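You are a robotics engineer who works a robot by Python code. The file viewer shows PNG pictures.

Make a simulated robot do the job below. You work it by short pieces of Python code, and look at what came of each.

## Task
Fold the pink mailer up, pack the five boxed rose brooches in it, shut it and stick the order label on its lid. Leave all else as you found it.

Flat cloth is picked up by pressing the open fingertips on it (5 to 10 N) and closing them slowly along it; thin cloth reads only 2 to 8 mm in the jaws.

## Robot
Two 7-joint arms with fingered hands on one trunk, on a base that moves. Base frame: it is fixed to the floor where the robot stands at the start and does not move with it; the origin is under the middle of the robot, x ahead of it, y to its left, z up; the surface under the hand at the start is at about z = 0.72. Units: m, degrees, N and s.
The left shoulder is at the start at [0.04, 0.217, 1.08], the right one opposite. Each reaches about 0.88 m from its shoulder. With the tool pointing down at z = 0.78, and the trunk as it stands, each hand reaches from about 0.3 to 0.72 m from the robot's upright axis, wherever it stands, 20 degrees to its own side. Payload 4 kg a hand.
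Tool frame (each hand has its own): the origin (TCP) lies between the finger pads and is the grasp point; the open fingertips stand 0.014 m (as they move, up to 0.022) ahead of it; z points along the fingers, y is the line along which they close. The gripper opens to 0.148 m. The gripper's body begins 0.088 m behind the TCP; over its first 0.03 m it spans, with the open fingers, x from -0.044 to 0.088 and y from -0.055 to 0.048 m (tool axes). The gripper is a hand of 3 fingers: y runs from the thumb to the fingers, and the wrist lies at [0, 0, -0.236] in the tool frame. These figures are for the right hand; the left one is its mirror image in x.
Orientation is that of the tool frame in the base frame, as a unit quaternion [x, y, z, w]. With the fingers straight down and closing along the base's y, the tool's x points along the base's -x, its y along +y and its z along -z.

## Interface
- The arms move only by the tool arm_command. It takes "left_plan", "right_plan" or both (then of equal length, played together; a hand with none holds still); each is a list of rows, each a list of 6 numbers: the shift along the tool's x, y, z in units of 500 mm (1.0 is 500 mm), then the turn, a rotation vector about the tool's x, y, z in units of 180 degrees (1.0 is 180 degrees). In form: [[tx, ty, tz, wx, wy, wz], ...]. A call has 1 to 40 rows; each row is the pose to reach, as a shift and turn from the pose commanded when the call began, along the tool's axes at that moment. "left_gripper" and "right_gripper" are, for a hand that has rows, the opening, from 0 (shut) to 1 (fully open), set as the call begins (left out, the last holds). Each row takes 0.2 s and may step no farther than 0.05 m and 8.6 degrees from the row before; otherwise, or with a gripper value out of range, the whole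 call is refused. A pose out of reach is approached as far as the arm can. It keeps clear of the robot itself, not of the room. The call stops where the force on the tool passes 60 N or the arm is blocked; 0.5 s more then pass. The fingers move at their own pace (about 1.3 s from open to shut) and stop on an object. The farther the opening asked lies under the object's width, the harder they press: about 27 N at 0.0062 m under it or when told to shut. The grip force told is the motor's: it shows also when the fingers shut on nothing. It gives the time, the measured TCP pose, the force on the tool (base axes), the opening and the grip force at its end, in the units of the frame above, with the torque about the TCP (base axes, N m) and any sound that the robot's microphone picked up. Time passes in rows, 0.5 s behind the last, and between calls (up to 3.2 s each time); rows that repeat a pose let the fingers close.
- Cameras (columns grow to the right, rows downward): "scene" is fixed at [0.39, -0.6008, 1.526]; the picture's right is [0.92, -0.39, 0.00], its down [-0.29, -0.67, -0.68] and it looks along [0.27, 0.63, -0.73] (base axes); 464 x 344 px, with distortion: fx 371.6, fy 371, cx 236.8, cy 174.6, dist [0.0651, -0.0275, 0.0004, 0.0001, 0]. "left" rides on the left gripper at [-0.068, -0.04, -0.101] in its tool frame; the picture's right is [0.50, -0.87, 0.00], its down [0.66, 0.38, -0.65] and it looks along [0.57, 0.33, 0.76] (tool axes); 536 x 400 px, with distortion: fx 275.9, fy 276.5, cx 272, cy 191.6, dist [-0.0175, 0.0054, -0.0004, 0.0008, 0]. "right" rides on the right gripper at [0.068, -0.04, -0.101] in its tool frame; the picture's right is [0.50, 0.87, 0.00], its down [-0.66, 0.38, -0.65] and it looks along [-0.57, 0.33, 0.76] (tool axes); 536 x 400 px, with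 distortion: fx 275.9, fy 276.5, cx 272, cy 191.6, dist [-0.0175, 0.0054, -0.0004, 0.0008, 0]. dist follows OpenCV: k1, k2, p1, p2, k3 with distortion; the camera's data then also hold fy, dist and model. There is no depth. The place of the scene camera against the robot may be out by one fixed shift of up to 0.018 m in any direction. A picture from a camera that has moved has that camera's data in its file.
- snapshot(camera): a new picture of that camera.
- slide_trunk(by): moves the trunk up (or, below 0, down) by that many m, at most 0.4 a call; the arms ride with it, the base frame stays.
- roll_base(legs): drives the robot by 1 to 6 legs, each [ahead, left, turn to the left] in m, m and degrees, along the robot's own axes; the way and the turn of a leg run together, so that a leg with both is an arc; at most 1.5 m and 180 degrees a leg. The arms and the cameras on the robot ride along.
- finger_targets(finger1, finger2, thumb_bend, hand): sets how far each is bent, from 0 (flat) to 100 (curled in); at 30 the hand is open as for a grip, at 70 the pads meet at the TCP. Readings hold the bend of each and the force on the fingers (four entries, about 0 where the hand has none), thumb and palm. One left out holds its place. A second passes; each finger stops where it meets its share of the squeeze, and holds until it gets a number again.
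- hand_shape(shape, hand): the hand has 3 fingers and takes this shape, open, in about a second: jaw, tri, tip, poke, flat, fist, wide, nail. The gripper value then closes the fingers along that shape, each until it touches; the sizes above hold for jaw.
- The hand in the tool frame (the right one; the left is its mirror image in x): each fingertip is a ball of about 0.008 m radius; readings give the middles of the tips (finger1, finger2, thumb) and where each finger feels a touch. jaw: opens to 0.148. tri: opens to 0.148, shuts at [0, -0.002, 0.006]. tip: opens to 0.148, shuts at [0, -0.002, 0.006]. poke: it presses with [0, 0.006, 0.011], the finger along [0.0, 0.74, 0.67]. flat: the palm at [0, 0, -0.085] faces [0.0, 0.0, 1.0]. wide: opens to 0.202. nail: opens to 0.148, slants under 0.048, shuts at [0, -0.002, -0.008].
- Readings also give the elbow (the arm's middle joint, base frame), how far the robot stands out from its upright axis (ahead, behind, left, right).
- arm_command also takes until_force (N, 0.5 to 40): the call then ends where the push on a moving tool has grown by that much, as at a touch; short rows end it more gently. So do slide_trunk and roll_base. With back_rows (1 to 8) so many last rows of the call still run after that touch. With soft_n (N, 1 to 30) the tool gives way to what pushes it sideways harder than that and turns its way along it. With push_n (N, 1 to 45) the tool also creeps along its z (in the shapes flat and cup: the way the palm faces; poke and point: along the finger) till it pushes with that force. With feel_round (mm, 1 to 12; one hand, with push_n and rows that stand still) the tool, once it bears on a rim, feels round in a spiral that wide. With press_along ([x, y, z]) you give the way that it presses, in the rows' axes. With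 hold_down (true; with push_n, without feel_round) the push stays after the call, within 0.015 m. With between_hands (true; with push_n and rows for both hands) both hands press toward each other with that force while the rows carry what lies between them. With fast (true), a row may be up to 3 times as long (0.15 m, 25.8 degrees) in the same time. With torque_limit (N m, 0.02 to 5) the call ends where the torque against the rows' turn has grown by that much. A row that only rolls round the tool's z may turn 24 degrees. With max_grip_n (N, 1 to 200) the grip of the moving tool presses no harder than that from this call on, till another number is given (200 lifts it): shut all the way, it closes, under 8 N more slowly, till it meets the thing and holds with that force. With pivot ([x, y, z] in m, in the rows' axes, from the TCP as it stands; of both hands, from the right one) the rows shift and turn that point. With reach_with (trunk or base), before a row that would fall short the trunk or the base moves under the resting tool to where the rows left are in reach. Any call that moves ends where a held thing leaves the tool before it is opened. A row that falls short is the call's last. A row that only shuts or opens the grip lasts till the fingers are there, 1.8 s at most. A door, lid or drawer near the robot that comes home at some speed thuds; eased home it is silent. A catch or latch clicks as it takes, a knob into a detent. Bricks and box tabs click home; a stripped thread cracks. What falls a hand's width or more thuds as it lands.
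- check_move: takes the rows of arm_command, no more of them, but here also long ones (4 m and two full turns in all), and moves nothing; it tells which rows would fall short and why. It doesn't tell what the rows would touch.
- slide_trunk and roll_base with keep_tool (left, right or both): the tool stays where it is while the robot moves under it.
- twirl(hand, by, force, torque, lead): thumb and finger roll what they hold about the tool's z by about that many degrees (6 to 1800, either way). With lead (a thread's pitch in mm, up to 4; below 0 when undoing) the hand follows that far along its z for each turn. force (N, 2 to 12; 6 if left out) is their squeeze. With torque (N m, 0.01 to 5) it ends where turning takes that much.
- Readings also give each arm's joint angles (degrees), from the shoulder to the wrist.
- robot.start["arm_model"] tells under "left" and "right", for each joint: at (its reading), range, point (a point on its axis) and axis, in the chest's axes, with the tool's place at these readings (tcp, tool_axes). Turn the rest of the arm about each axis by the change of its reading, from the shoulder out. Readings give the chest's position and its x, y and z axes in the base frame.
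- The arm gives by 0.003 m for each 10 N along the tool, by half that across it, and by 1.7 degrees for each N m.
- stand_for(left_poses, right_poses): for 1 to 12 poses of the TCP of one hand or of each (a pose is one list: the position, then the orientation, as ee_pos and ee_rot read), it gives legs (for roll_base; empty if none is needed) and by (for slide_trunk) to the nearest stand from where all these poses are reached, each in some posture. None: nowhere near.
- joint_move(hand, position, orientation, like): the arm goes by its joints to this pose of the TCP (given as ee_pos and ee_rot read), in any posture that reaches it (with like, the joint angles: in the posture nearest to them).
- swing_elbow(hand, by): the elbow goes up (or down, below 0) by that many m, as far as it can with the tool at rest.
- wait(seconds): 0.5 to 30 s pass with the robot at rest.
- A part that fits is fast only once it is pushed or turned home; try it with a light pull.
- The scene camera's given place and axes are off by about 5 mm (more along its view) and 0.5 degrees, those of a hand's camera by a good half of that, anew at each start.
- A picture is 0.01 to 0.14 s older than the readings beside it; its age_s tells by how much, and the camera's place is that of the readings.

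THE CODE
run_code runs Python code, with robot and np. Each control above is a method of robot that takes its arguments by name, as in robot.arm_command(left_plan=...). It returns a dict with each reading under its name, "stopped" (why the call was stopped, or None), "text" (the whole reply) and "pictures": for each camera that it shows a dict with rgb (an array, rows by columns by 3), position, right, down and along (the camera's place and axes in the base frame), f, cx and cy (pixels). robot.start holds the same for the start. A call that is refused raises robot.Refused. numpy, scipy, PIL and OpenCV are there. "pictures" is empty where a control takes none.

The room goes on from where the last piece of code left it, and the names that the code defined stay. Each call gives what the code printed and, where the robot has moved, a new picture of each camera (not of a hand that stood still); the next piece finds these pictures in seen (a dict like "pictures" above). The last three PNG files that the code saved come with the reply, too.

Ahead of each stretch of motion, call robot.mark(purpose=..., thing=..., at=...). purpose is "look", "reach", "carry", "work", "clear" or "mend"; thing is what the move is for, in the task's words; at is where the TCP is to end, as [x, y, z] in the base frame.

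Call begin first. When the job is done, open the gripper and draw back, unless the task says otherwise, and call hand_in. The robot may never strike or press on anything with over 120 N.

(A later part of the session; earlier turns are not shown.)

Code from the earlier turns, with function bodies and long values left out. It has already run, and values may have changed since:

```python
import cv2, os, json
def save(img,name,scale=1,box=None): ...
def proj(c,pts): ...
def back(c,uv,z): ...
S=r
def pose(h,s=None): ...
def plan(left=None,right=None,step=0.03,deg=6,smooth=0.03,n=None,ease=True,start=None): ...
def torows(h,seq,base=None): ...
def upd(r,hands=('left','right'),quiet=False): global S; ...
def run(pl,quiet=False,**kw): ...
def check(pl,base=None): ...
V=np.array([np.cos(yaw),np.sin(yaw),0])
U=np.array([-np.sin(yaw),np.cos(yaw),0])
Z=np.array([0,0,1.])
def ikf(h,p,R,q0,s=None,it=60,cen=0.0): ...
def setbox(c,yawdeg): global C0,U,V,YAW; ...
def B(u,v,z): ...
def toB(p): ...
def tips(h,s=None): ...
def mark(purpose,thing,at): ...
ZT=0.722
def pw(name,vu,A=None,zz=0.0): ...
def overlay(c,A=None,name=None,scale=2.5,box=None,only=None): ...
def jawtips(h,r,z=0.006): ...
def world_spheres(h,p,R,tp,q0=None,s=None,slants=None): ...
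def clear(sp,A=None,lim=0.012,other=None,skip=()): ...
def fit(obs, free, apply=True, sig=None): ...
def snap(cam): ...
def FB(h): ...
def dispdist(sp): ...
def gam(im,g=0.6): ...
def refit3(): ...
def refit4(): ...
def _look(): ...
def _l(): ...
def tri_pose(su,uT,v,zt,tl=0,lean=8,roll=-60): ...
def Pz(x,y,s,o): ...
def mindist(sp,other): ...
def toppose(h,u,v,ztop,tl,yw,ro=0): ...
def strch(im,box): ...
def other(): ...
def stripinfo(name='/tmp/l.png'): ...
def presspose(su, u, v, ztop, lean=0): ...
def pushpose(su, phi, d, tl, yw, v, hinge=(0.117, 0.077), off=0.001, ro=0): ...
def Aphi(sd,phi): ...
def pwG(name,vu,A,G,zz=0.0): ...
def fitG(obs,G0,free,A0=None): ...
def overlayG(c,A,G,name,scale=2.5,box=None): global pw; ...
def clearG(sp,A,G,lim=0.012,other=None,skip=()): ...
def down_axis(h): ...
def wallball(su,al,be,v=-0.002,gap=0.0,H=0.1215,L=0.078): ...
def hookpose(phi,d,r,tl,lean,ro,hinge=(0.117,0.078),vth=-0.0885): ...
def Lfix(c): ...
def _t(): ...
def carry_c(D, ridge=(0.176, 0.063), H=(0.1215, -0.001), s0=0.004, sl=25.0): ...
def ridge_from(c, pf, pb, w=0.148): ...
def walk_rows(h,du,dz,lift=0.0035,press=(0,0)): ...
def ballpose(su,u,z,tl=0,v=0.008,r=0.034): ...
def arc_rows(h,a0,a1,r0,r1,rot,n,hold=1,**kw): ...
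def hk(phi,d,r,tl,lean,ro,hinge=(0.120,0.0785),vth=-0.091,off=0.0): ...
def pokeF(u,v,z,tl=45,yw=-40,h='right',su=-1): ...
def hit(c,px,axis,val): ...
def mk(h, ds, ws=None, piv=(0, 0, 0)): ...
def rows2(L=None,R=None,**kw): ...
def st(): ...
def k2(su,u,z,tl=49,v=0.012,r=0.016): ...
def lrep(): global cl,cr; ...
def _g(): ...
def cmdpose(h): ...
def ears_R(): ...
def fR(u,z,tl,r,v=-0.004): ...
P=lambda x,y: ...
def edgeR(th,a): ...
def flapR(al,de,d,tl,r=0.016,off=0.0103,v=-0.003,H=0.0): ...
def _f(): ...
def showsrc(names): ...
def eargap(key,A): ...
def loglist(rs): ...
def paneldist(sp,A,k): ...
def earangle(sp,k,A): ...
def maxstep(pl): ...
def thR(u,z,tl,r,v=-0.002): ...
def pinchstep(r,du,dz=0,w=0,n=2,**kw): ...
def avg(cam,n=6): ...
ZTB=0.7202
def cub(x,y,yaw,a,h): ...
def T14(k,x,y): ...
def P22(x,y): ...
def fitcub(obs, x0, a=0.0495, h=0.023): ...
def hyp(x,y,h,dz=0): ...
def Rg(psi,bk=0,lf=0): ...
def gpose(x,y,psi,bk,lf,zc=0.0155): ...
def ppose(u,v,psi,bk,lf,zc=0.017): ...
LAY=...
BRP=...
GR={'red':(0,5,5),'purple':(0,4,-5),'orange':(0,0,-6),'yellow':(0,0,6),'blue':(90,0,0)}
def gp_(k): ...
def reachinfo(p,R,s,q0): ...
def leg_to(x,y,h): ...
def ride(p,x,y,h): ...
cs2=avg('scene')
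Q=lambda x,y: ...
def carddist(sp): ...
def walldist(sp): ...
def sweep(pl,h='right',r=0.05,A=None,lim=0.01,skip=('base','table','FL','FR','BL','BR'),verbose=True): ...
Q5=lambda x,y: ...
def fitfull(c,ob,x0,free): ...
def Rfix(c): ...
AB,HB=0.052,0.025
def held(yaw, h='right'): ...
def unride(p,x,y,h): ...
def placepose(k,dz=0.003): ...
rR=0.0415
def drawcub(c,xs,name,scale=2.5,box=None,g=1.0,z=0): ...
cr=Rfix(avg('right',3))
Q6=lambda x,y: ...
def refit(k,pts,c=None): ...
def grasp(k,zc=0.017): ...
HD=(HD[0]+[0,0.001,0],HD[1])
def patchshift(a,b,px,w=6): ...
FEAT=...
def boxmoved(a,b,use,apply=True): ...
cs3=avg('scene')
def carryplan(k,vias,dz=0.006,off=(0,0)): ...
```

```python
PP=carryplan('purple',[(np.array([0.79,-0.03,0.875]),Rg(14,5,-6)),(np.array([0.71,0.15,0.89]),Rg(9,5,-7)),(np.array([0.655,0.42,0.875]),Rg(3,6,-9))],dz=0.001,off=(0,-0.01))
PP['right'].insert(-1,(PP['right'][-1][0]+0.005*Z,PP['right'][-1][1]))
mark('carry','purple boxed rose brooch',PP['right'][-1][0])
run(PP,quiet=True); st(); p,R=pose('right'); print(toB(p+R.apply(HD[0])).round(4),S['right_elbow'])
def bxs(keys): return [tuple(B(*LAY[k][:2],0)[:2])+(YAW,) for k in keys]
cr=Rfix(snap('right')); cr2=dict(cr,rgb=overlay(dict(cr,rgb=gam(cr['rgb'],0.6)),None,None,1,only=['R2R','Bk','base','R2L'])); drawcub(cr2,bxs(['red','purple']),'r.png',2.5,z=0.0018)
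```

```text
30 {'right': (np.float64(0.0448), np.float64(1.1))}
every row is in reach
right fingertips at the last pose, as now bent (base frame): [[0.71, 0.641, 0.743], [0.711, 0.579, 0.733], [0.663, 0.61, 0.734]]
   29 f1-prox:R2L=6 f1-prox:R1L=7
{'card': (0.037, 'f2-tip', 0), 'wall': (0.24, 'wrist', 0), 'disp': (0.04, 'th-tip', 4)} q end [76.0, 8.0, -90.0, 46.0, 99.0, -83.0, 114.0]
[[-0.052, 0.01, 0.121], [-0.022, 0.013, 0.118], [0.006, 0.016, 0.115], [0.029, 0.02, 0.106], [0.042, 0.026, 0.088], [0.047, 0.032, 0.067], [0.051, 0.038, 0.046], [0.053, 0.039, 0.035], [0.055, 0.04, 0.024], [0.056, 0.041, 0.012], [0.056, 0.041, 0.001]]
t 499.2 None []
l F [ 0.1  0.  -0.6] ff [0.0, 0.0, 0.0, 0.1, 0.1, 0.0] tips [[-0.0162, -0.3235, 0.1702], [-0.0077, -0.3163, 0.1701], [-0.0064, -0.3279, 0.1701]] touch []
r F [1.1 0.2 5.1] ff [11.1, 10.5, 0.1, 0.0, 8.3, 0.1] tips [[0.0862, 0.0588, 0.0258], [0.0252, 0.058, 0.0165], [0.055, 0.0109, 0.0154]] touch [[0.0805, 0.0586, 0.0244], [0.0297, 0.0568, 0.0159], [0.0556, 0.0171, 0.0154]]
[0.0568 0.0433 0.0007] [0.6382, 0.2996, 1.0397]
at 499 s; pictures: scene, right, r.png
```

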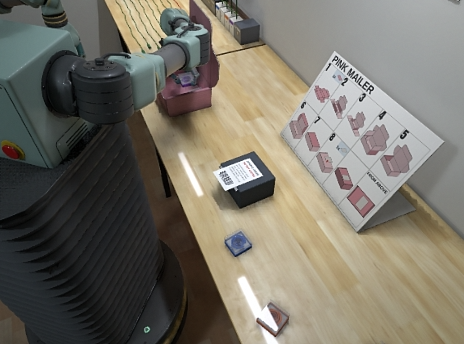

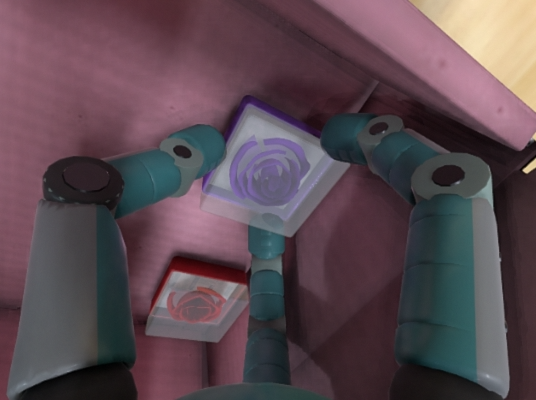

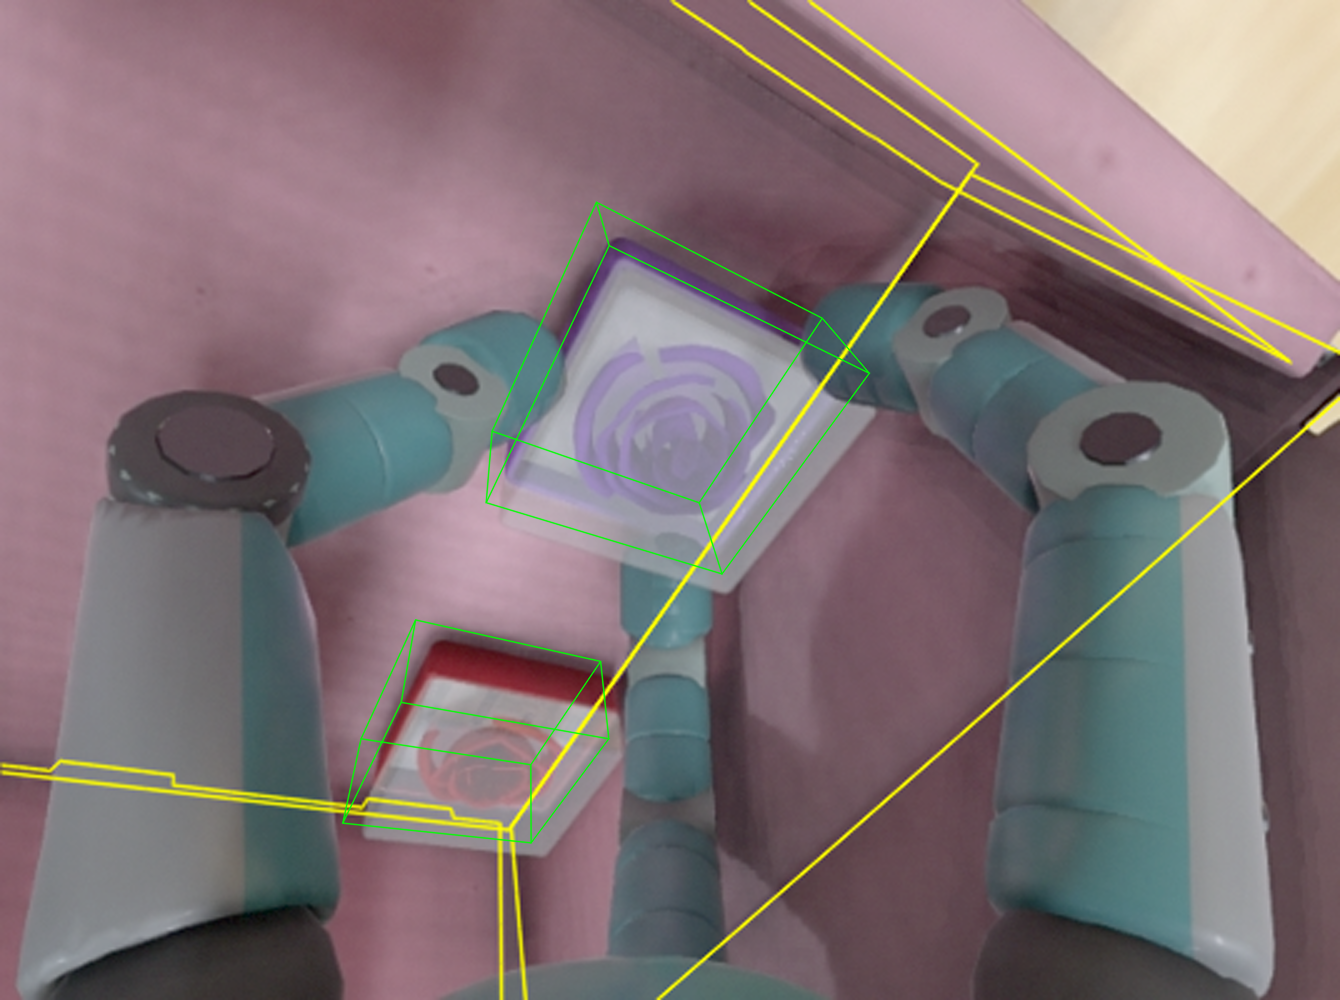

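```python
def fetchplan(k,vias,hold=3,off=(0,-0.015)):
    p,R=pose('right'); x,y,w=BRP[k]; pg,Rq=gpose(x,y,w+GR[k][0],*GR[k][1:],zc=0.017)
    pl=plan(right=[(p-R.apply([0,0,0.05]),R),(p-R.apply([0,0,0.112])+off[0]*U+off[1]*V,R)]+vias+[(pg-Rq.apply([0,0,0.10]),Rq),(pg-Rq.apply([0,0,0.055]),Rq)],step=0.035,deg=6,smooth=0.03)
    pl['right']=[(p,R)]*hold+pl['right']
    print(len(pl['right']),maxstep(pl)); check(pl); sweep(pl,r=rR,lim=0.005); return pl,pg
for k in ('orange','yellow','blue'): BRP[k]=(BRP[k][0]-0.0015,BRP[k][1]-0.004,BRP[k][2])
GR['orange']=(0,-2,-6); rR=0.041; gR=(2*rR-0.016)/0.148
PP,pg=fetchplan('orange',[(np.array([0.66,0.40,0.87]),Rg(4,5,-7)),(np.array([0.725,0.08,0.885]),Rg(12,2,-6)),(np.array([0.68,-0.18,0.875]),Rg(22,0,-6))],off=(0,0))
mark('reach','orange boxed rose brooch',pg)
run(PP,quiet=True,right_gripper=gR); st(); print(S['right_joint angles'])
cr=Rfix(avg('right',3)); drawcub(cr,[BRP['orange']],'r.png',6,(180,10,360,190),0.7)
cs4=avg('scene'); save(cs4['rgb'],'s.png',6,(100,0,300,190))
```

```text
35 {'right': (np.float64(0.0466), np.float64(1.77))}
every row is in reach
right fingertips at the last pose, as now bent (base frame): [[0.598, -0.302, 0.789], [0.626, -0.357, 0.782], [0.571, -0.353, 0.787]]
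   0 f1-prox:R2L=4 f1-prox:R1L=5
   1 f1-prox:R2L=4 f1-prox:R1L=5
   2 f1-prox:R2L=4 f1-prox:R1L=5
   ik short right 0.0107 [ 100.  147.  -92.  111.  130. -122.   31.]
   ik short right 0.028 [ 100.  147.  -93.  108.  129. -121.   25.]
   ik short right 0.0422 [  99.  147.  -93.  106.  128. -119.   18.]
   ik short right 0.0515 [  95.  147.  -96.  103.  126. -112.    9.]
   ik short right 0.0354 [  84.  147. -106.  101.  123.  -90.   -4.]
   ik short right 0.006 [  78.  147. -113.  100.  122.  -75.  -11.]
{'card': (0.188, 'f2-tip', 20), 'wall': (0.287, 'elbow', 14), 'disp': (0.057, 'th-tip', 21)} q end [78.0, 147.0, -113.0, 100.0, 122.0, -75.0, -11.0]
t 508.4 None []
l F [-0.2 -0.6 -0.1] ff [0.1, 0.1, 0.0, 0.0, 0.0, 0.1] tips [[-0.016, -0.3214, 0.1682], [-0.0075, -0.3142, 0.1681], [-0.0062, -0.3259, 0.1681]] touch []
r F [ 0.3 -0.2  0.4] ff [0.0, 0.0, 0.0, 0.1, 0.1, 0.1] tips [[-0.8519, -0.0661, 0.0671], [-0.9153, -0.0344, 0.0588], [-0.9112, -0.1043, 0.0654]] touch []
[67.7, 142.9, -119.2, 99.0, 127.4, -59.9, -20.4]
at 508 s; pictures: scene, right, r.png, s.png
```

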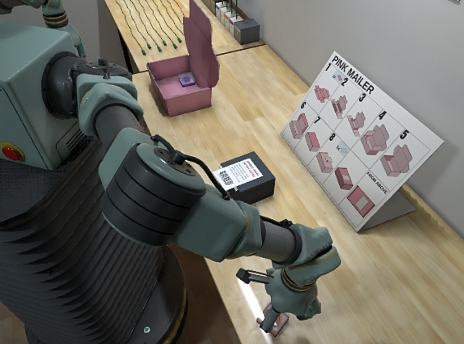

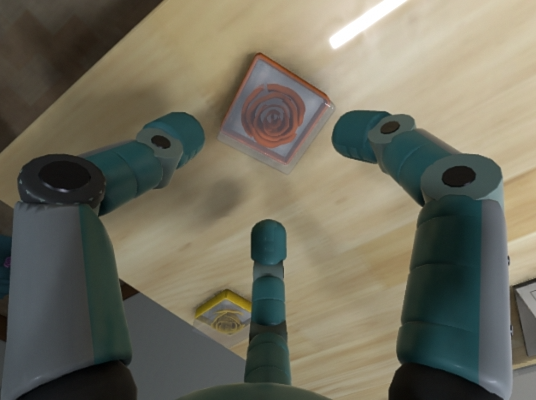

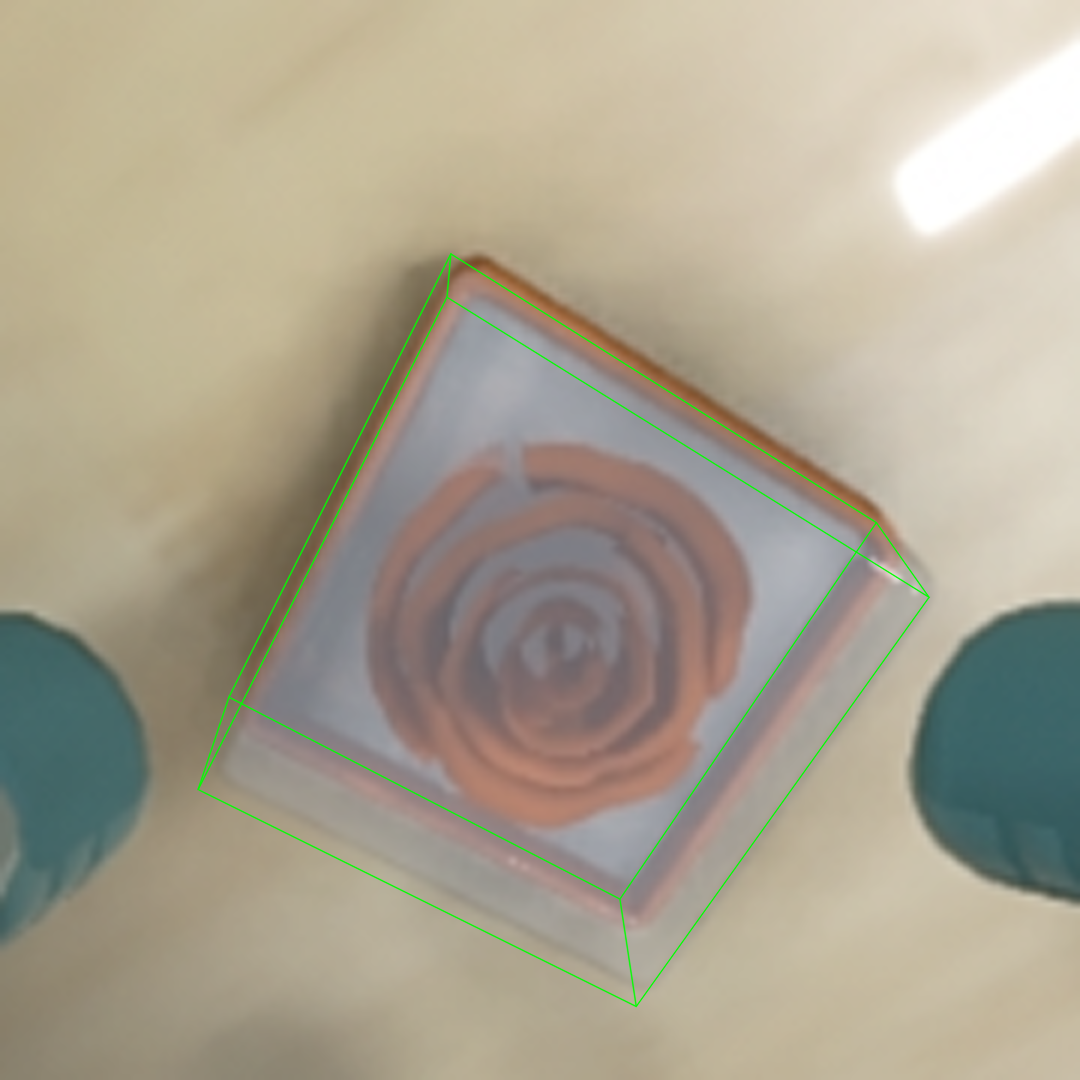

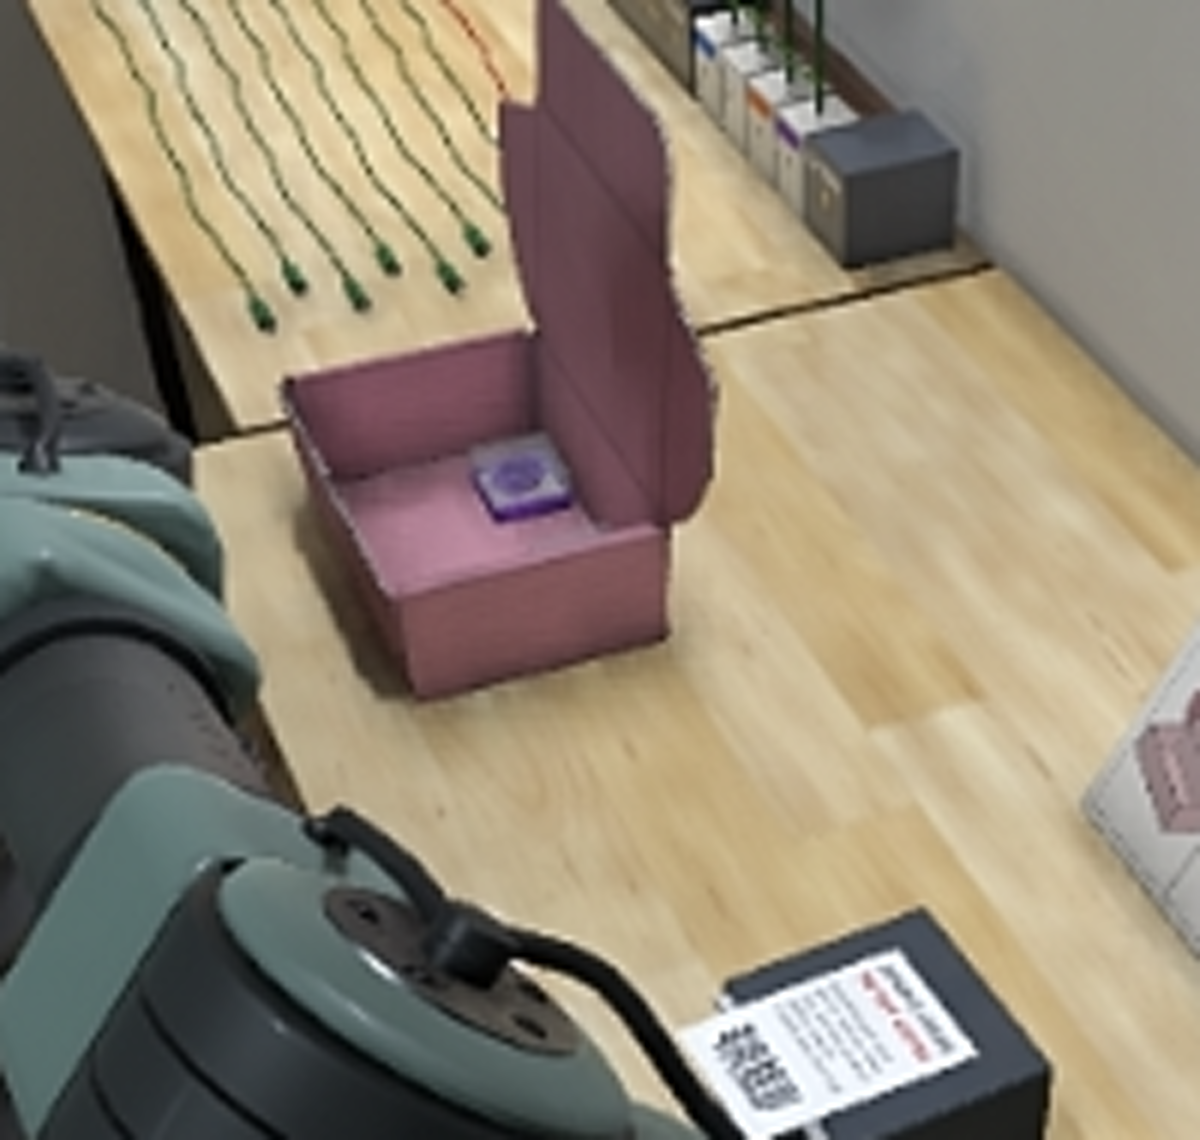

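```python
refit('orange',[(472,245,0),(882,510,0),(934,592,1),(640,992,1),(215,778,1)])
drawcub(cr,[BRP['yellow']],'y.png',8,(170,270,280,370),0.7)
x,y,w=BRP['orange']; check({'right':[gpose(x,y,w,*GR['orange'][1:],zc=0.0165)]})
grasp('orange',0.0165)
HD=held(BRP['orange'][2]); HD=(HD[0]+[0,0.001,0],HD[1]); print(HD[0].round(4))
LAY['orange']=(0.056,-0.013,0,-4,-9)
PP=carryplan('orange',[(np.array([0.68,-0.2,0.87]),Rg(22,-2,-6)),(np.array([0.725,0.06,0.89]),Rg(12,-1,-7)),(np.array([0.635,0.40,0.875]),Rg(3,-2,-9))],dz=0.0015)
```

```text
orange [ 0.5935 -0.3307 27.3222] [-1.3 -0.6  0.9  0.9  1.3 -0.4  0.6  1.1 -1.4 -0.2]
every row is in reach
right fingertips at the last pose, as now bent (base frame): [[0.593, -0.29, 0.739], [0.624, -0.353, 0.732], [0.554, -0.35, 0.737]]
down [-0.9 -1.1 -0.2] [0.0, 0.0, 0.0, 0.0, 0.1, 0.1] [-0.001   0.0015 -0.0005] [0.019  0.0106 0.0185]
grip 0.0513 [9.8, 9.8, 0.0, 0.0, 8.8, 0.0] [[0.0251, 0.0169, 0.0053], [-0.0264, 0.0172, 0.0063], [0.0, -0.0233, 0.0055]] [ 0.6  0.  -0.4] []
[-0.0023  0.0043  0.0214]
37 {'right': (np.float64(0.0446), np.float64(1.65))}
right hand would fall short: row 25, 26, 27, 28, 29, 30, 31, 32, 33, 34, 35, 36, 37 (row 25: joint 1, 2 at its end (1 is at the shoulder); short by 0.012 m and 0.0 degrees; another posture of the arm reaches the last pose; with reach_with the robot looks for a place from which the rows are in reach)
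right fingertips at the last pose, as now bent (base frame): [[0.655, 0.64, 0.747], [0.656, 0.578, 0.736], [0.61, 0.608, 0.745]]
   ik short right 0.0261 [-66. 147.  52. 103. 120. -61. 127.]
   ik short right 0.0658 [-66. 147.  53.  97. 123. -62. 124.]
   ik short right 0.1035 [-66. 147.  54.  91. 126. -62. 122.]
   ik short right 0.1394 [-66. 147.  55.  86. 129. -63. 119.]
   ik short right 0.1734 [-66. 147.  55.  81. 131. -63. 117.]
   ik short right 0.2067 [-66. 147.  55.  77. 133. -63. 116.]
   ik short right 0.2339 [-66. 147.  54.  75. 133. -60. 114.]
   ik short right 0.2528 [-66. 147.  52.  75. 132. -57. 114.]
   ik short right 0.271 [-66. 147.  50.  75. 131. -53. 113.]
   ik short right 0.2806 [-66. 147.  49.  76. 130. -52. 113.]
   ik short right 0.2903 [-66. 147.  49.  76. 130. -50. 113.]
   ik short right 0.2997 [-66. 147.  48.  76. 129. -48. 112.]
   35 th-prox:F=3 th-mid:F=4 f1-prox:R2L=6 f1-prox:R1L=7 f1-mid:R2L=7
   ik short right 0.308 [-66. 147.  47.  76. 128. -47. 112.]
   36 th-prox:F=-1 th-mid:F=1 f1-prox:R2L=2 f1-prox:R1L=3 f1-mid:R2L=4 f1-mid:R1L=5
{'card': (0.191, 'f2-tip', 14), 'wall': (0.293, 'forearm', 36), 'disp': (0.062, 'f2-tip', 13)} q end [-66.0, 147.0, 47.0, 76.0, 128.0, -47.0, 112.0]
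[[-0.046, -0.01, 0.12], [-0.019, -0.009, 0.117], [0.006, -0.007, 0.115], [0.028, -0.007, 0.107], [0.042, -0.007, 0.089], [0.047, -0.009, 0.068], [0.051, -0.011, 0.046], [0.053, -0.012, 0.035], [0.055, -0.012, 0.024], [0.056, -0.013, 0.013], [0.056, -0.013, 0.001]]
at 512 s; pictures: scene, right, y.png
```

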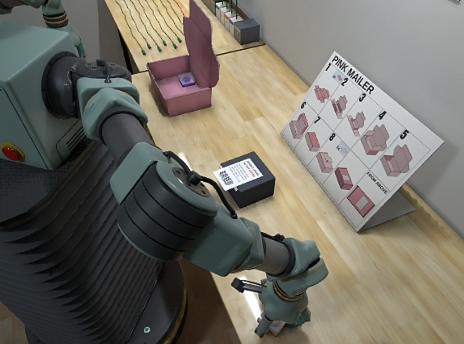

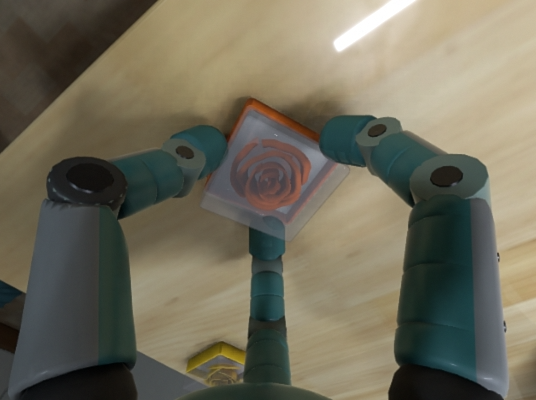

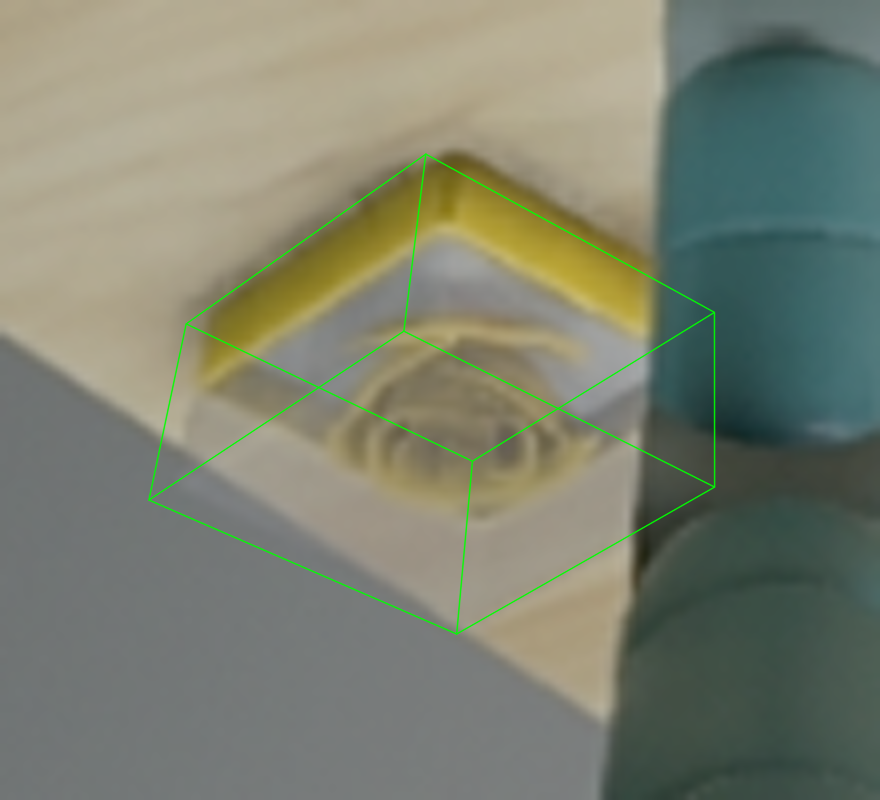

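```python
print(S['right_joint angles'],S['right_elbow'])
def carryway(k,vias,dz=0.0015,off=(0,0),up=0.06):
    pp,Rp=placepose(k,dz); p0,R0=pose('right'); lean=-Rp.apply([0,0,1]); lean=lean/lean[2]-Z
    pl=plan(right=[(p0-R0.apply([0,0,up]),R0)]+vias+[(pp+0.11*(Z+lean)+off[0]*U+off[1]*V,Rp),(pp+0.045*Z+0.03*lean,Rp)],step=0.034,deg=6,smooth=0.035)
    p2=plan(right=[(pp+0.015*Z,Rp),(pp,Rp)],start={'right':pl['right'][-1]},step=0.015,smooth=0.006,ease=False)
    return {'right':pl['right']+p2['right'][:-1]+[(pp+0.005*Z,Rp),(pp,Rp)]}
def qtrace(pl,h='right',every=3):
    q=np.array(S[h+'_joint angles']); out=[]
    for i,(p,R) in enumerate(pl[h]):
        q,e=ikf(h,p,R,q)
        if i%every==0: out.append((i,q[:4].round(0).astype(int).tolist(),round(e,3)))
    print(out)
def chk(pl):
    n=len(pl['right']); idx=np.unique(np.linspace(0,n-1,min(n,40)).round().astype(int))
    return robot.check_move(right_plan=torows('right',[pl['right'][i] for i in idx]))['text'].split('\n')[0][:150]
cands={'far':[(np.array([0.76,-0.25,0.85]),Rg(24,0,-6)),(np.array([0.82,-0.02,0.87]),Rg(15,3,-6)),(np.array([0.72,0.2,0.88]),Rg(8,0,-7)),(np.array([0.635,0.42,0.875]),Rg(3,-2,-9))],
'high':[(np.array([0.66,-0.25,0.92]),Rg(22,-2,-6)),(np.array([0.73,0.03,0.92]),Rg(12,-1,-7)),(np.array([0.635,0.40,0.875]),Rg(3,-2,-9))],
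'farhigh':[(np.array([0.68,-0.3,0.89]),Rg(24,0,-6)),(np.array([0.79,-0.05,0.9]),Rg(15,3,-6)),(np.array([0.72,0.2,0.89]),Rg(8,0,-7)),(np.array([0.635,0.42,0.875]),Rg(3,-2,-9))]}
for k,v in cands.items():
    pl=carryway('orange',v); print(k,len(pl['right']),chk(pl)); qtrace(pl)
```

```text
[72.7, 140.1, -126.9, 98.7, 120.3, -53.6, -18.0] [0.4229, -0.3167, 1.1844]
far 40 every row is in reach
[(0, [69, 141, -123, 101], np.float64(0.0)), (3, [62, 140, -114, 101], np.float64(0.0)), (6, [57, 132, -104, 98], np.float64(0.0)), (9, [48, 125, -91, 97], np.float64(0.0)), (12, [36, 120, -72, 106], np.float64(0.0)), (15, [21, 112, -46, 114], np.float64(0.0)), (18, [-25, 99, 16, 124], np.float64(0.0)), (21, [-48, 127, 29, 123], np.float64(0.0)), (24, [-57, 145, 38, 114], np.float64(0.0)), (27, [-66, 147, 54, 97], np.float64(0.064)), (30, [-66, 147, 55, 81], np.float64(0.171)), (33, [-66, 147, 52, 75], np.float64(0.252)), (36, [-66, 147, 49, 76], np.float64(0.29)), (39, [-66, 147, 47, 76], np.float64(0.308))]
high 39 right hand would fall short: row 26, 27, 28, 29, 30, 31, 32, 33, 34, 35, 36, 37, 38, 39 (row 26: joint 1, 2 at its end (1 is at the shoulder); short b
[(0, [69, 141, -123, 101], np.float64(0.0)), (3, [60, 143, -113, 105], np.float64(0.0)), (6, [50, 144, -100, 110], np.float64(0.0)), (9, [39, 142, -86, 118], np.float64(0.0)), (12, [23, 137, -67, 126], np.float64(0.0)), (15, [0, 134, -39, 128], np.float64(0.0)), (18, [-25, 144, -13, 132], np.float64(0.0)), (21, [-42, 147, 15, 124], np.float64(0.0)), (24, [-63, 147, 46, 110], np.float64(0.0)), (27, [-66, 147, 54, 91], np.float64(0.103)), (30, [-66, 147, 55, 77], np.float64(0.206)), (33, [-66, 147, 50, 75], np.float64(0.271)), (36, [-66, 147, 48, 76], np.float64(0.3))]
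farhigh 40 right hand would fall short: row 27, 28, 29, 30, 31, 32, 33, 34, 35, 36, 37, 38, 39, 40 (row 27: joint 1, 2 at its end (1 is at the shoulder); short b
[(0, [69, 141, -123, 101], np.float64(0.0)), (3, [61, 142, -113, 102], np.float64(0.0)), (6, [54, 140, -101, 100], np.float64(0.0)), (9, [44, 136, -89, 108], np.float64(0.0)), (12, [29, 129, -71, 114], np.float64(0.0)), (15, [9, 125, -45, 121], np.float64(0.0)), (18, [-19, 130, -13, 126], np.float64(0.0)), (21, [-39, 145, 8, 123], np.float64(0.0)), (24, [-55, 147, 35, 114], np.float64(0.0)), (27, [-66, 147, 54, 97], np.float64(0.065)), (30, [-66, 147, 55, 81], np.float64(0.172)), (33, [-66, 147, 52, 75], np.float64(0.252)), (36, [-66, 147, 49, 76], np.float64(0.29)), (39, [-66, 147, 47, 76], np.float64(0.308))]
at 512 s; pictures: scene
```

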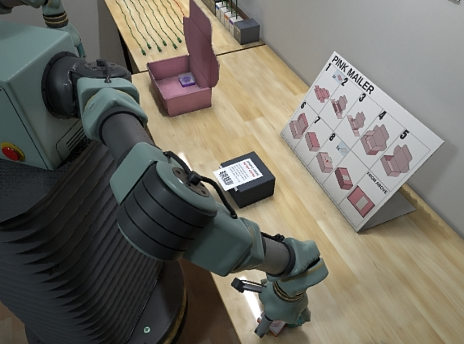

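```python
S6=lambda x,y:Pz(x,y,6,(100,0))
print(toB(back(cs4,[S6(499,523),S6(571,507),S6(474,480)],ZT)).round(4), 'mailer corners',toB(back(cs4,[S6(420,701),S6(668,637)],ZTB)).round(4),toB(back(cs4,[S6(539,432)],ZT)).round(4))
LAY['orange']=(0.055,-0.011,0,-6,-10)
vias=[(np.array([0.77,-0.26,0.83]),Rg(24,0,-6)),(np.array([0.83,-0.08,0.855]),Rg(17,4,-6)),(np.array([0.80,0.06,0.875]),Rg(13,3,-6)),(np.array([0.70,0.24,0.88]),Rg(8,0,-7)),(np.array([0.635,0.42,0.875]),Rg(3,-3,-9))]
PP=carryway('orange',vias,up=0.05); print(len(PP['right']),maxstep(PP),chk(PP))
for i,(p,R) in enumerate(PP['right']):
    sp=world_spheres('right',p,R,jawtips('right',0.041)); t=clear(sp,None,0.006,skip=('base','table','FL','FR','BL','BR')); cd=carddist(sp); dd=dispdist(sp)
    if t or cd[0]<0.05 or dd[0]<0.045: print(i,t,cd,np.round(dd[0],3))
```

```text
[[0.0301 0.0196 0.    ]
 [0.0295 0.0668 0.    ]
 [0.0816 0.0196 0.    ]] mailer corners [[-0.1191 -0.0762 -0.0018]
 [-0.1173  0.0762 -0.0018]] [[0.1188 0.0758 0.    ]]
40 {'right': (np.float64(0.0458), np.float64(1.81))} every row is in reach
14  (np.float64(0.093), 'f2-tip') 0.042
38 th-prox:F=4 f1-prox:R2L=5 f1-prox:R1L=5 th-mid:F=5 (np.float64(0.394), 'f2-prox') 0.428
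39 th-prox:F=3 f1-prox:R2L=4 th-mid:F=4 f1-prox:R1L=5 f1-mid:R2L=5 (np.float64(0.393), 'f2-prox') 0.426
at 512 s; pictures: scene
```

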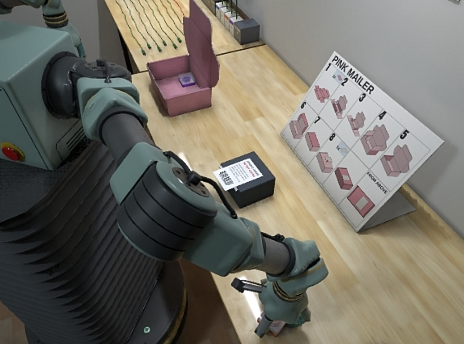

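```python
def carry2(k,vias,up=0.05,appr=(0,0),dz=0.002):
    pp,Rp=placepose(k,dz); p0,R0=pose('right'); lean=-Rp.apply([0,0,1]); lean=lean/lean[2]-Z; lu=(lean@U)*U; a=appr[0]*U+appr[1]*V
    top=(pp+0.095*Z+0.09*lu+1.5*a,Rp)
    return plan(right=[(p0-R0.apply([0,0,up]),R0)]+vias+[top],step=0.034,deg=6,smooth=0.035),[(pp+0.05*Z+0.03*lu+1.2*a,Rp),(pp+0.028*Z+0.012*lu+a,Rp),(pp+0.012*Z+0.3*a,Rp),(pp,Rp)]
def lower(way):
    pl=plan(right=way,step=0.015,smooth=0.006,ease=False); pp,Rp=pl['right'][-1]; pl['right']=pl['right'][:-1]+[(pp+0.004*Z,Rp),(pp,Rp)]
    for i,(p,R) in enumerate(pl['right']):
        t=clear(world_spheres('right',p,R,np.array(S['right_fingertips'])),None,0.004,skip=('base','table','FL','FR','BL','BR'))
        if t: print(i,t)
    return pl
LAY['orange']=(0.055,-0.013,0,-6,-10)
PP,way=carry2('orange',vias,appr=(0,-0.004)); print(len(PP['right']),maxstep(PP),chk(PP))
if chk(PP).startswith('every'):
    mark('carry','orange boxed rose brooch',way[-1][0])
    run(PP,quiet=True); err=np.linalg.norm(pose('right')[0]-PP['right'][-1][0]); print(S['t'],err,S['right_joint angles'],S['stopped'],S['right_gripper_width'])
    if err<0.006 and S['right_gripper_width']>0.045:
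        PL=lower(way); print(chk(PL)); run(PL,quiet=True); st(); p,R=pose('right'); print(toB(p+R.apply(HD[0])).round(4))
```

```text
34 {'right': (np.float64(0.045), np.float64(1.81))} every row is in reach
519.6 0.003334445878203433 [66.6, 10.0, -49.6, 67.3, 101.5, -124.4, 135.6] None 0.0505
every row is in reach
t 521.9 None []
l F [-0.2 -0.7  0. ] ff [0.0, 0.1, 0.1, 0.0, 0.0, 0.0] tips [[-0.0155, -0.3234, 0.1695], [-0.007, -0.3162, 0.1694], [-0.0057, -0.3278, 0.1694]] touch []
r F [-0.8 -0.2  3. ] ff [13.7, 14.1, 0.0, 0.0, 3.2, 0.1] tips [[0.0857, 0.0015, 0.0233], [0.0248, 0.0017, 0.0142], [0.0549, -0.0448, 0.0238]] touch [[0.0806, 0.002, 0.023], [0.0289, 0.002, 0.0148], [0.055, -0.0393, 0.0235]]
[ 0.0554 -0.0147  0.004 ]
at 522 s; pictures: scene, right
```

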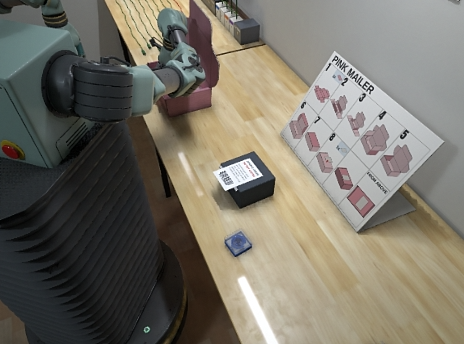

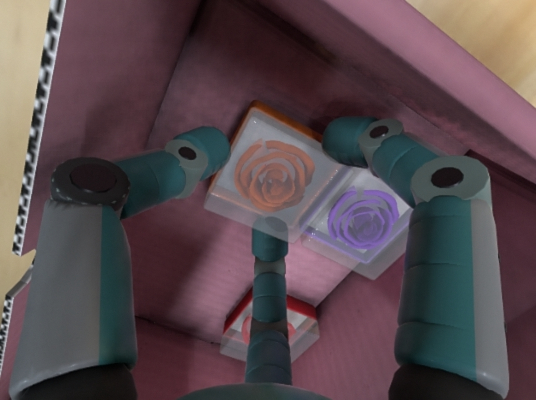

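```python
BRP['yellow']=(0.758,-0.488,13); GR['yellow']=(0,-3,7); rR=0.040; gR=(2*rR-0.016)/0.148
PP,pg=fetchplan('yellow',[(np.array([0.64,0.40,0.87]),Rg(3,-3,-6)),(np.array([0.72,0.20,0.88]),Rg(5,0,-3)),(np.array([0.80,0.03,0.875]),Rg(7,0,0)),(np.array([0.81,-0.22,0.85]),Rg(10,-1,4))],off=(0,0))
x,y,w=BRP['yellow']; print(chk({'right':PP['right']+[gpose(x,y,w,*GR['yellow'][1:],zc=0.0165)]}))
```

```text
39 {'right': (np.float64(0.0465), np.float64(0.98))}
every row is in reach
right fingertips at the last pose, as now bent (base frame): [[0.772, -0.448, 0.786], [0.786, -0.508, 0.794], [0.733, -0.488, 0.793]]
   0 th-prox:F=-0 th-mid:F=1 f1-prox:R2L=4 f1-prox:R1L=5
   1 th-prox:F=-0 th-mid:F=1 f1-prox:R2L=4 f1-prox:R1L=5
   2 th-prox:F=-0 th-mid:F=1 f1-prox:R2L=4 f1-prox:R1L=5
{'card': (0.102, 'f2-tip', 27), 'wall': (0.244, 'wrist', 27), 'disp': (0.05, 'th-tip', 23)} q end [82.0, 117.0, -125.0, 42.0, 140.0, -75.0, -23.0]
every row is in reach
at 522 s; pictures: scene
```

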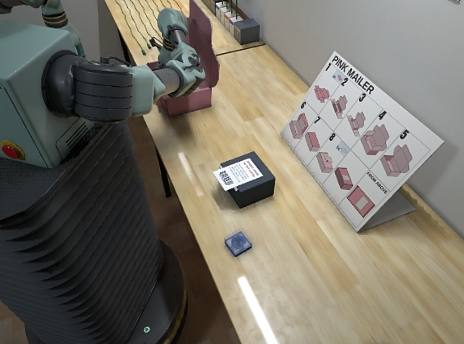

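```python
PP['right']=[(p+0.002*V*(i<6),R) for i,(p,R) in enumerate(PP['right'])]
mark('reach','yellow boxed rose brooch',pg)
run(PP,quiet=True,right_gripper=gR); st(); print(S['right_joint angles'])
cr=Rfix(avg('right',3)); drawcub(cr,[BRP['yellow']],'r.png',6,(180,10,360,190),0.7)
cs5=avg('scene'); save(cs5['rgb'],'s.png',6,(100,0,300,190)); boxmoved(cs4,cs5,[0,1,2,4],False)
```

```text
t 530.3 None []
l F [ 0.3  0.6 -0.7] ff [0.0, 0.0, 0.0, 0.1, 0.0, 0.0] tips [[-0.016, -0.322, 0.1702], [-0.0075, -0.3148, 0.1701], [-0.0062, -0.3265, 0.1701]] touch []
r F [-0.6 -0.9  0.7] ff [0.1, 0.1, 0.1, 0.0, 0.0, 0.0] tips [[-0.9993, 0.1032, 0.0637], [-1.0676, 0.1172, 0.0717], [-1.0461, 0.0531, 0.0704]] touch []
[86.8, 118.7, -120.7, 42.3, 131.9, -78.9, -19.2]
SL (-0.077, 0.1955) [147.7  61.8] [0. 0.] 0.999
SL (0.077, 0.1955) [187.8  53.7] [0. 0.] 0.998
SR (0.077, -0.1205) [211.4 105.8] [0. 0.] 0.999
DL (0.273, 0.176) [183.4  14.8] [0. 0.] 0.997
fit [0.6531 0.5551] 0.9 {} res [0. 0. 0. 0. 0. 0. 0. 0.]
at 530 s; pictures: scene, right, r.png, s.png
```

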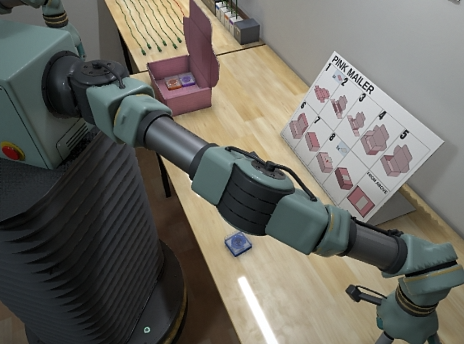

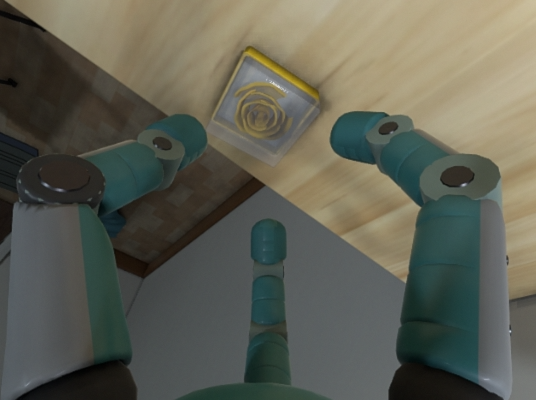

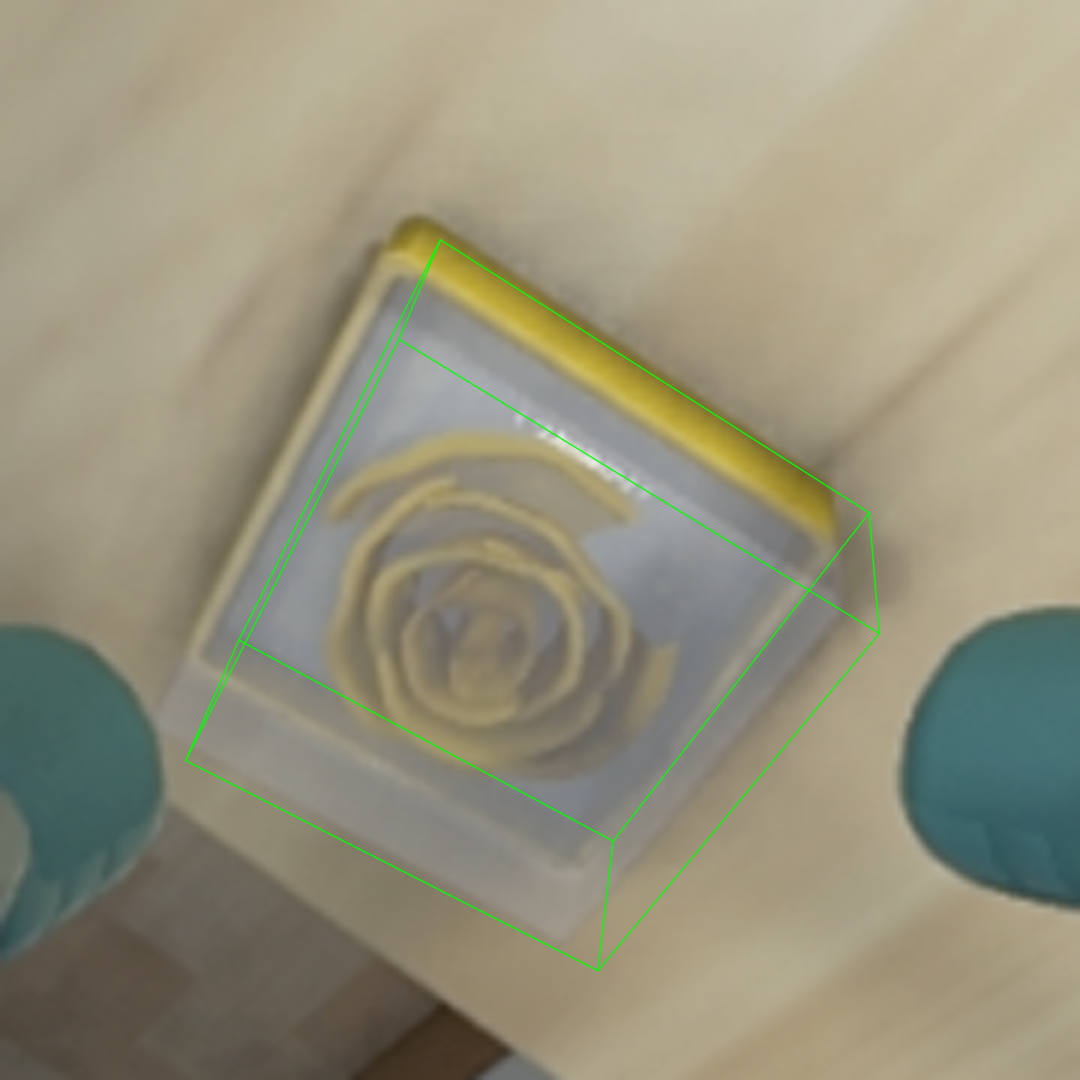

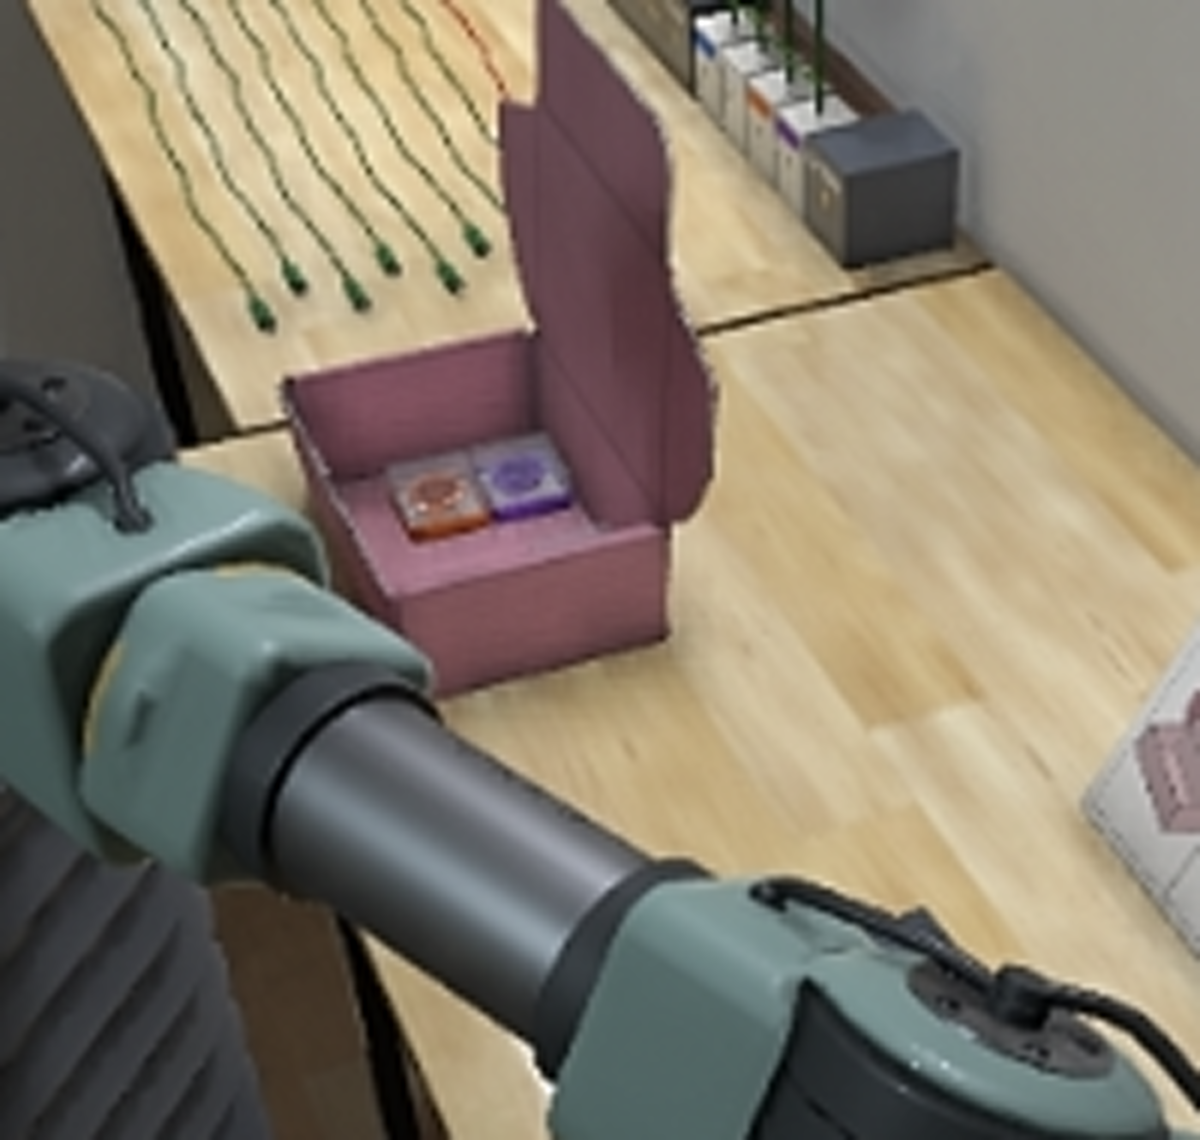

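```python
print('orange in mailer',toB(back(cs5,[S6(415,543),S6(492,526)],ZT)).round(4))
refit('yellow',[(412,205,0),(834,482,0),(843,600,1),(560,945,1),(152,730,1)])
grasp('yellow',0.017)
HD=held(BRP['yellow'][2]); HD=(HD[0]+[0,0.001,0],HD[1]); print(HD[0].round(4))
LAY['yellow']=(-0.058,-0.011,0,-6,11)
vias=[(np.array([0.81,-0.28,0.83]),Rg(11,-3,7)),(np.array([0.83,-0.08,0.86]),Rg(9,0,7)),(np.array([0.80,0.06,0.88]),Rg(7,0,7)),(np.array([0.70,0.24,0.88]),Rg(4,-2,8)),(np.array([0.64,0.40,0.87]),Rg(2,-5,10))]
PP,way=carry2('yellow',vias,appr=(0,-0.003)); print(len(PP['right']),maxstep(PP),chk({'right':PP['right']+way}))
for i,(p,R) in enumerate(PP['right']+way):
    sp=world_spheres('right',p,R,jawtips('right',0.040)); t=clear(sp,None,0.006,skip=('base','table','FL','FR','BL','BR')); cd=carddist(sp); dd=dispdist(sp)
    if t or cd[0]<0.05 or dd[0]<0.04: print(i,t,cd,np.round(dd[0],3))
```

```text
orange in mailer [[ 0.0293 -0.0348  0.    ]
 [ 0.0287  0.0146  0.    ]]
yellow [ 0.7532 -0.4881 12.4548] [-1.1 -0.6  0.9  0.4  0.5  0.6  0.7  0.4 -0.9 -0.1]
down [0.5 0.6 0.1] [0.0, 0.0, 0.1, 0.0, 0.1, 0.1] [ 0.0009 -0.0003 -0.0013] [0.0098 0.0195 0.018 ]
grip 0.0545 [9.8, 9.7, 0.0, 0.1, 8.8, 0.0] [[0.0262, 0.0175, 0.006], [-0.0258, 0.0163, 0.0052], [-0.0001, -0.0264, 0.0047]] [-0.1 -0.2 -0.8] []
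[0.0022 0.0015 0.0216]
33 {'right': (np.float64(0.0449), np.float64(0.89))} every row is in reach
36 f2-prox:R2R=2 f2-prox:R1R=3 f2-mid:R2R=4 f2-mid:R1R=5 (np.float64(0.32), 'f2-prox') 0.34
at 534 s; pictures: scene, right
```

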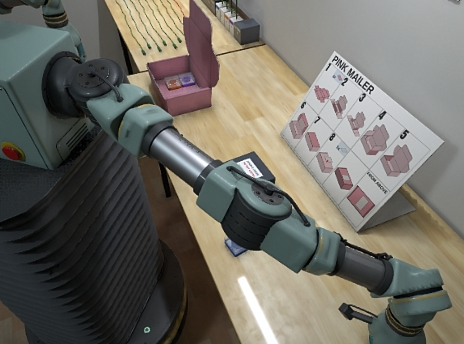

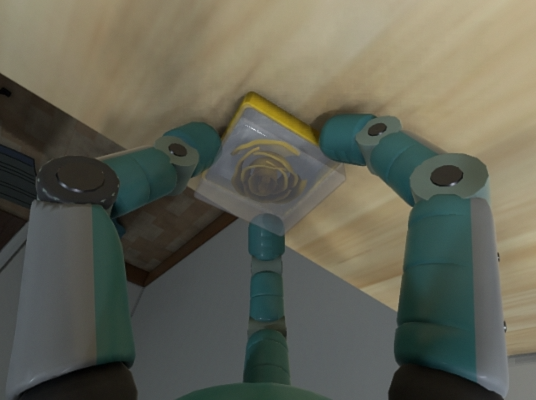

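```python
LAY['yellow']=(-0.057,-0.012,0,-6,11)
PP,way=carry2('yellow',vias,appr=(0,-0.003))
mark('carry','yellow boxed rose brooch',way[-1][0])
run(PP,quiet=True); err=np.linalg.norm(pose('right')[0]-PP['right'][-1][0]); print(S['t'],err,S['right_joint angles'],S['stopped'],S['right_gripper_width'])
if err<0.006 and S['right_gripper_width']>0.045:
    PL=lower(way); print(chk(PL)); run(PL,quiet=True); st(); p,R=pose('right'); print(toB(p+R.apply(HD[0])).round(4))
```

```text
541.6 0.0036225167972380816 [81.1, 14.1, -82.4, 62.8, 131.3, -125.7, 142.9] None 0.0528
every row is in reach
t 543.5 None []
l F [-0.6  0.3 -0.5] ff [0.1, 0.1, 0.0, 0.0, 0.1, 0.1] tips [[-0.0147, -0.3227, 0.1699], [-0.0062, -0.3155, 0.1698], [-0.0049, -0.3271, 0.1698]] touch []
r F [0.2 0.5 1.9] ff [13.5, 13.2, 0.0, 0.1, 3.6, 0.0] tips [[-0.0255, 0.0065, 0.0136], [-0.0863, 0.0061, 0.0258], [-0.0556, -0.0418, 0.0246]] touch [[-0.0309, 0.0062, 0.0139], [-0.0821, 0.0057, 0.0244], [-0.0558, -0.0358, 0.0243]]
[-0.057  -0.0123  0.0048]
at 543 s; pictures: scene, right
```

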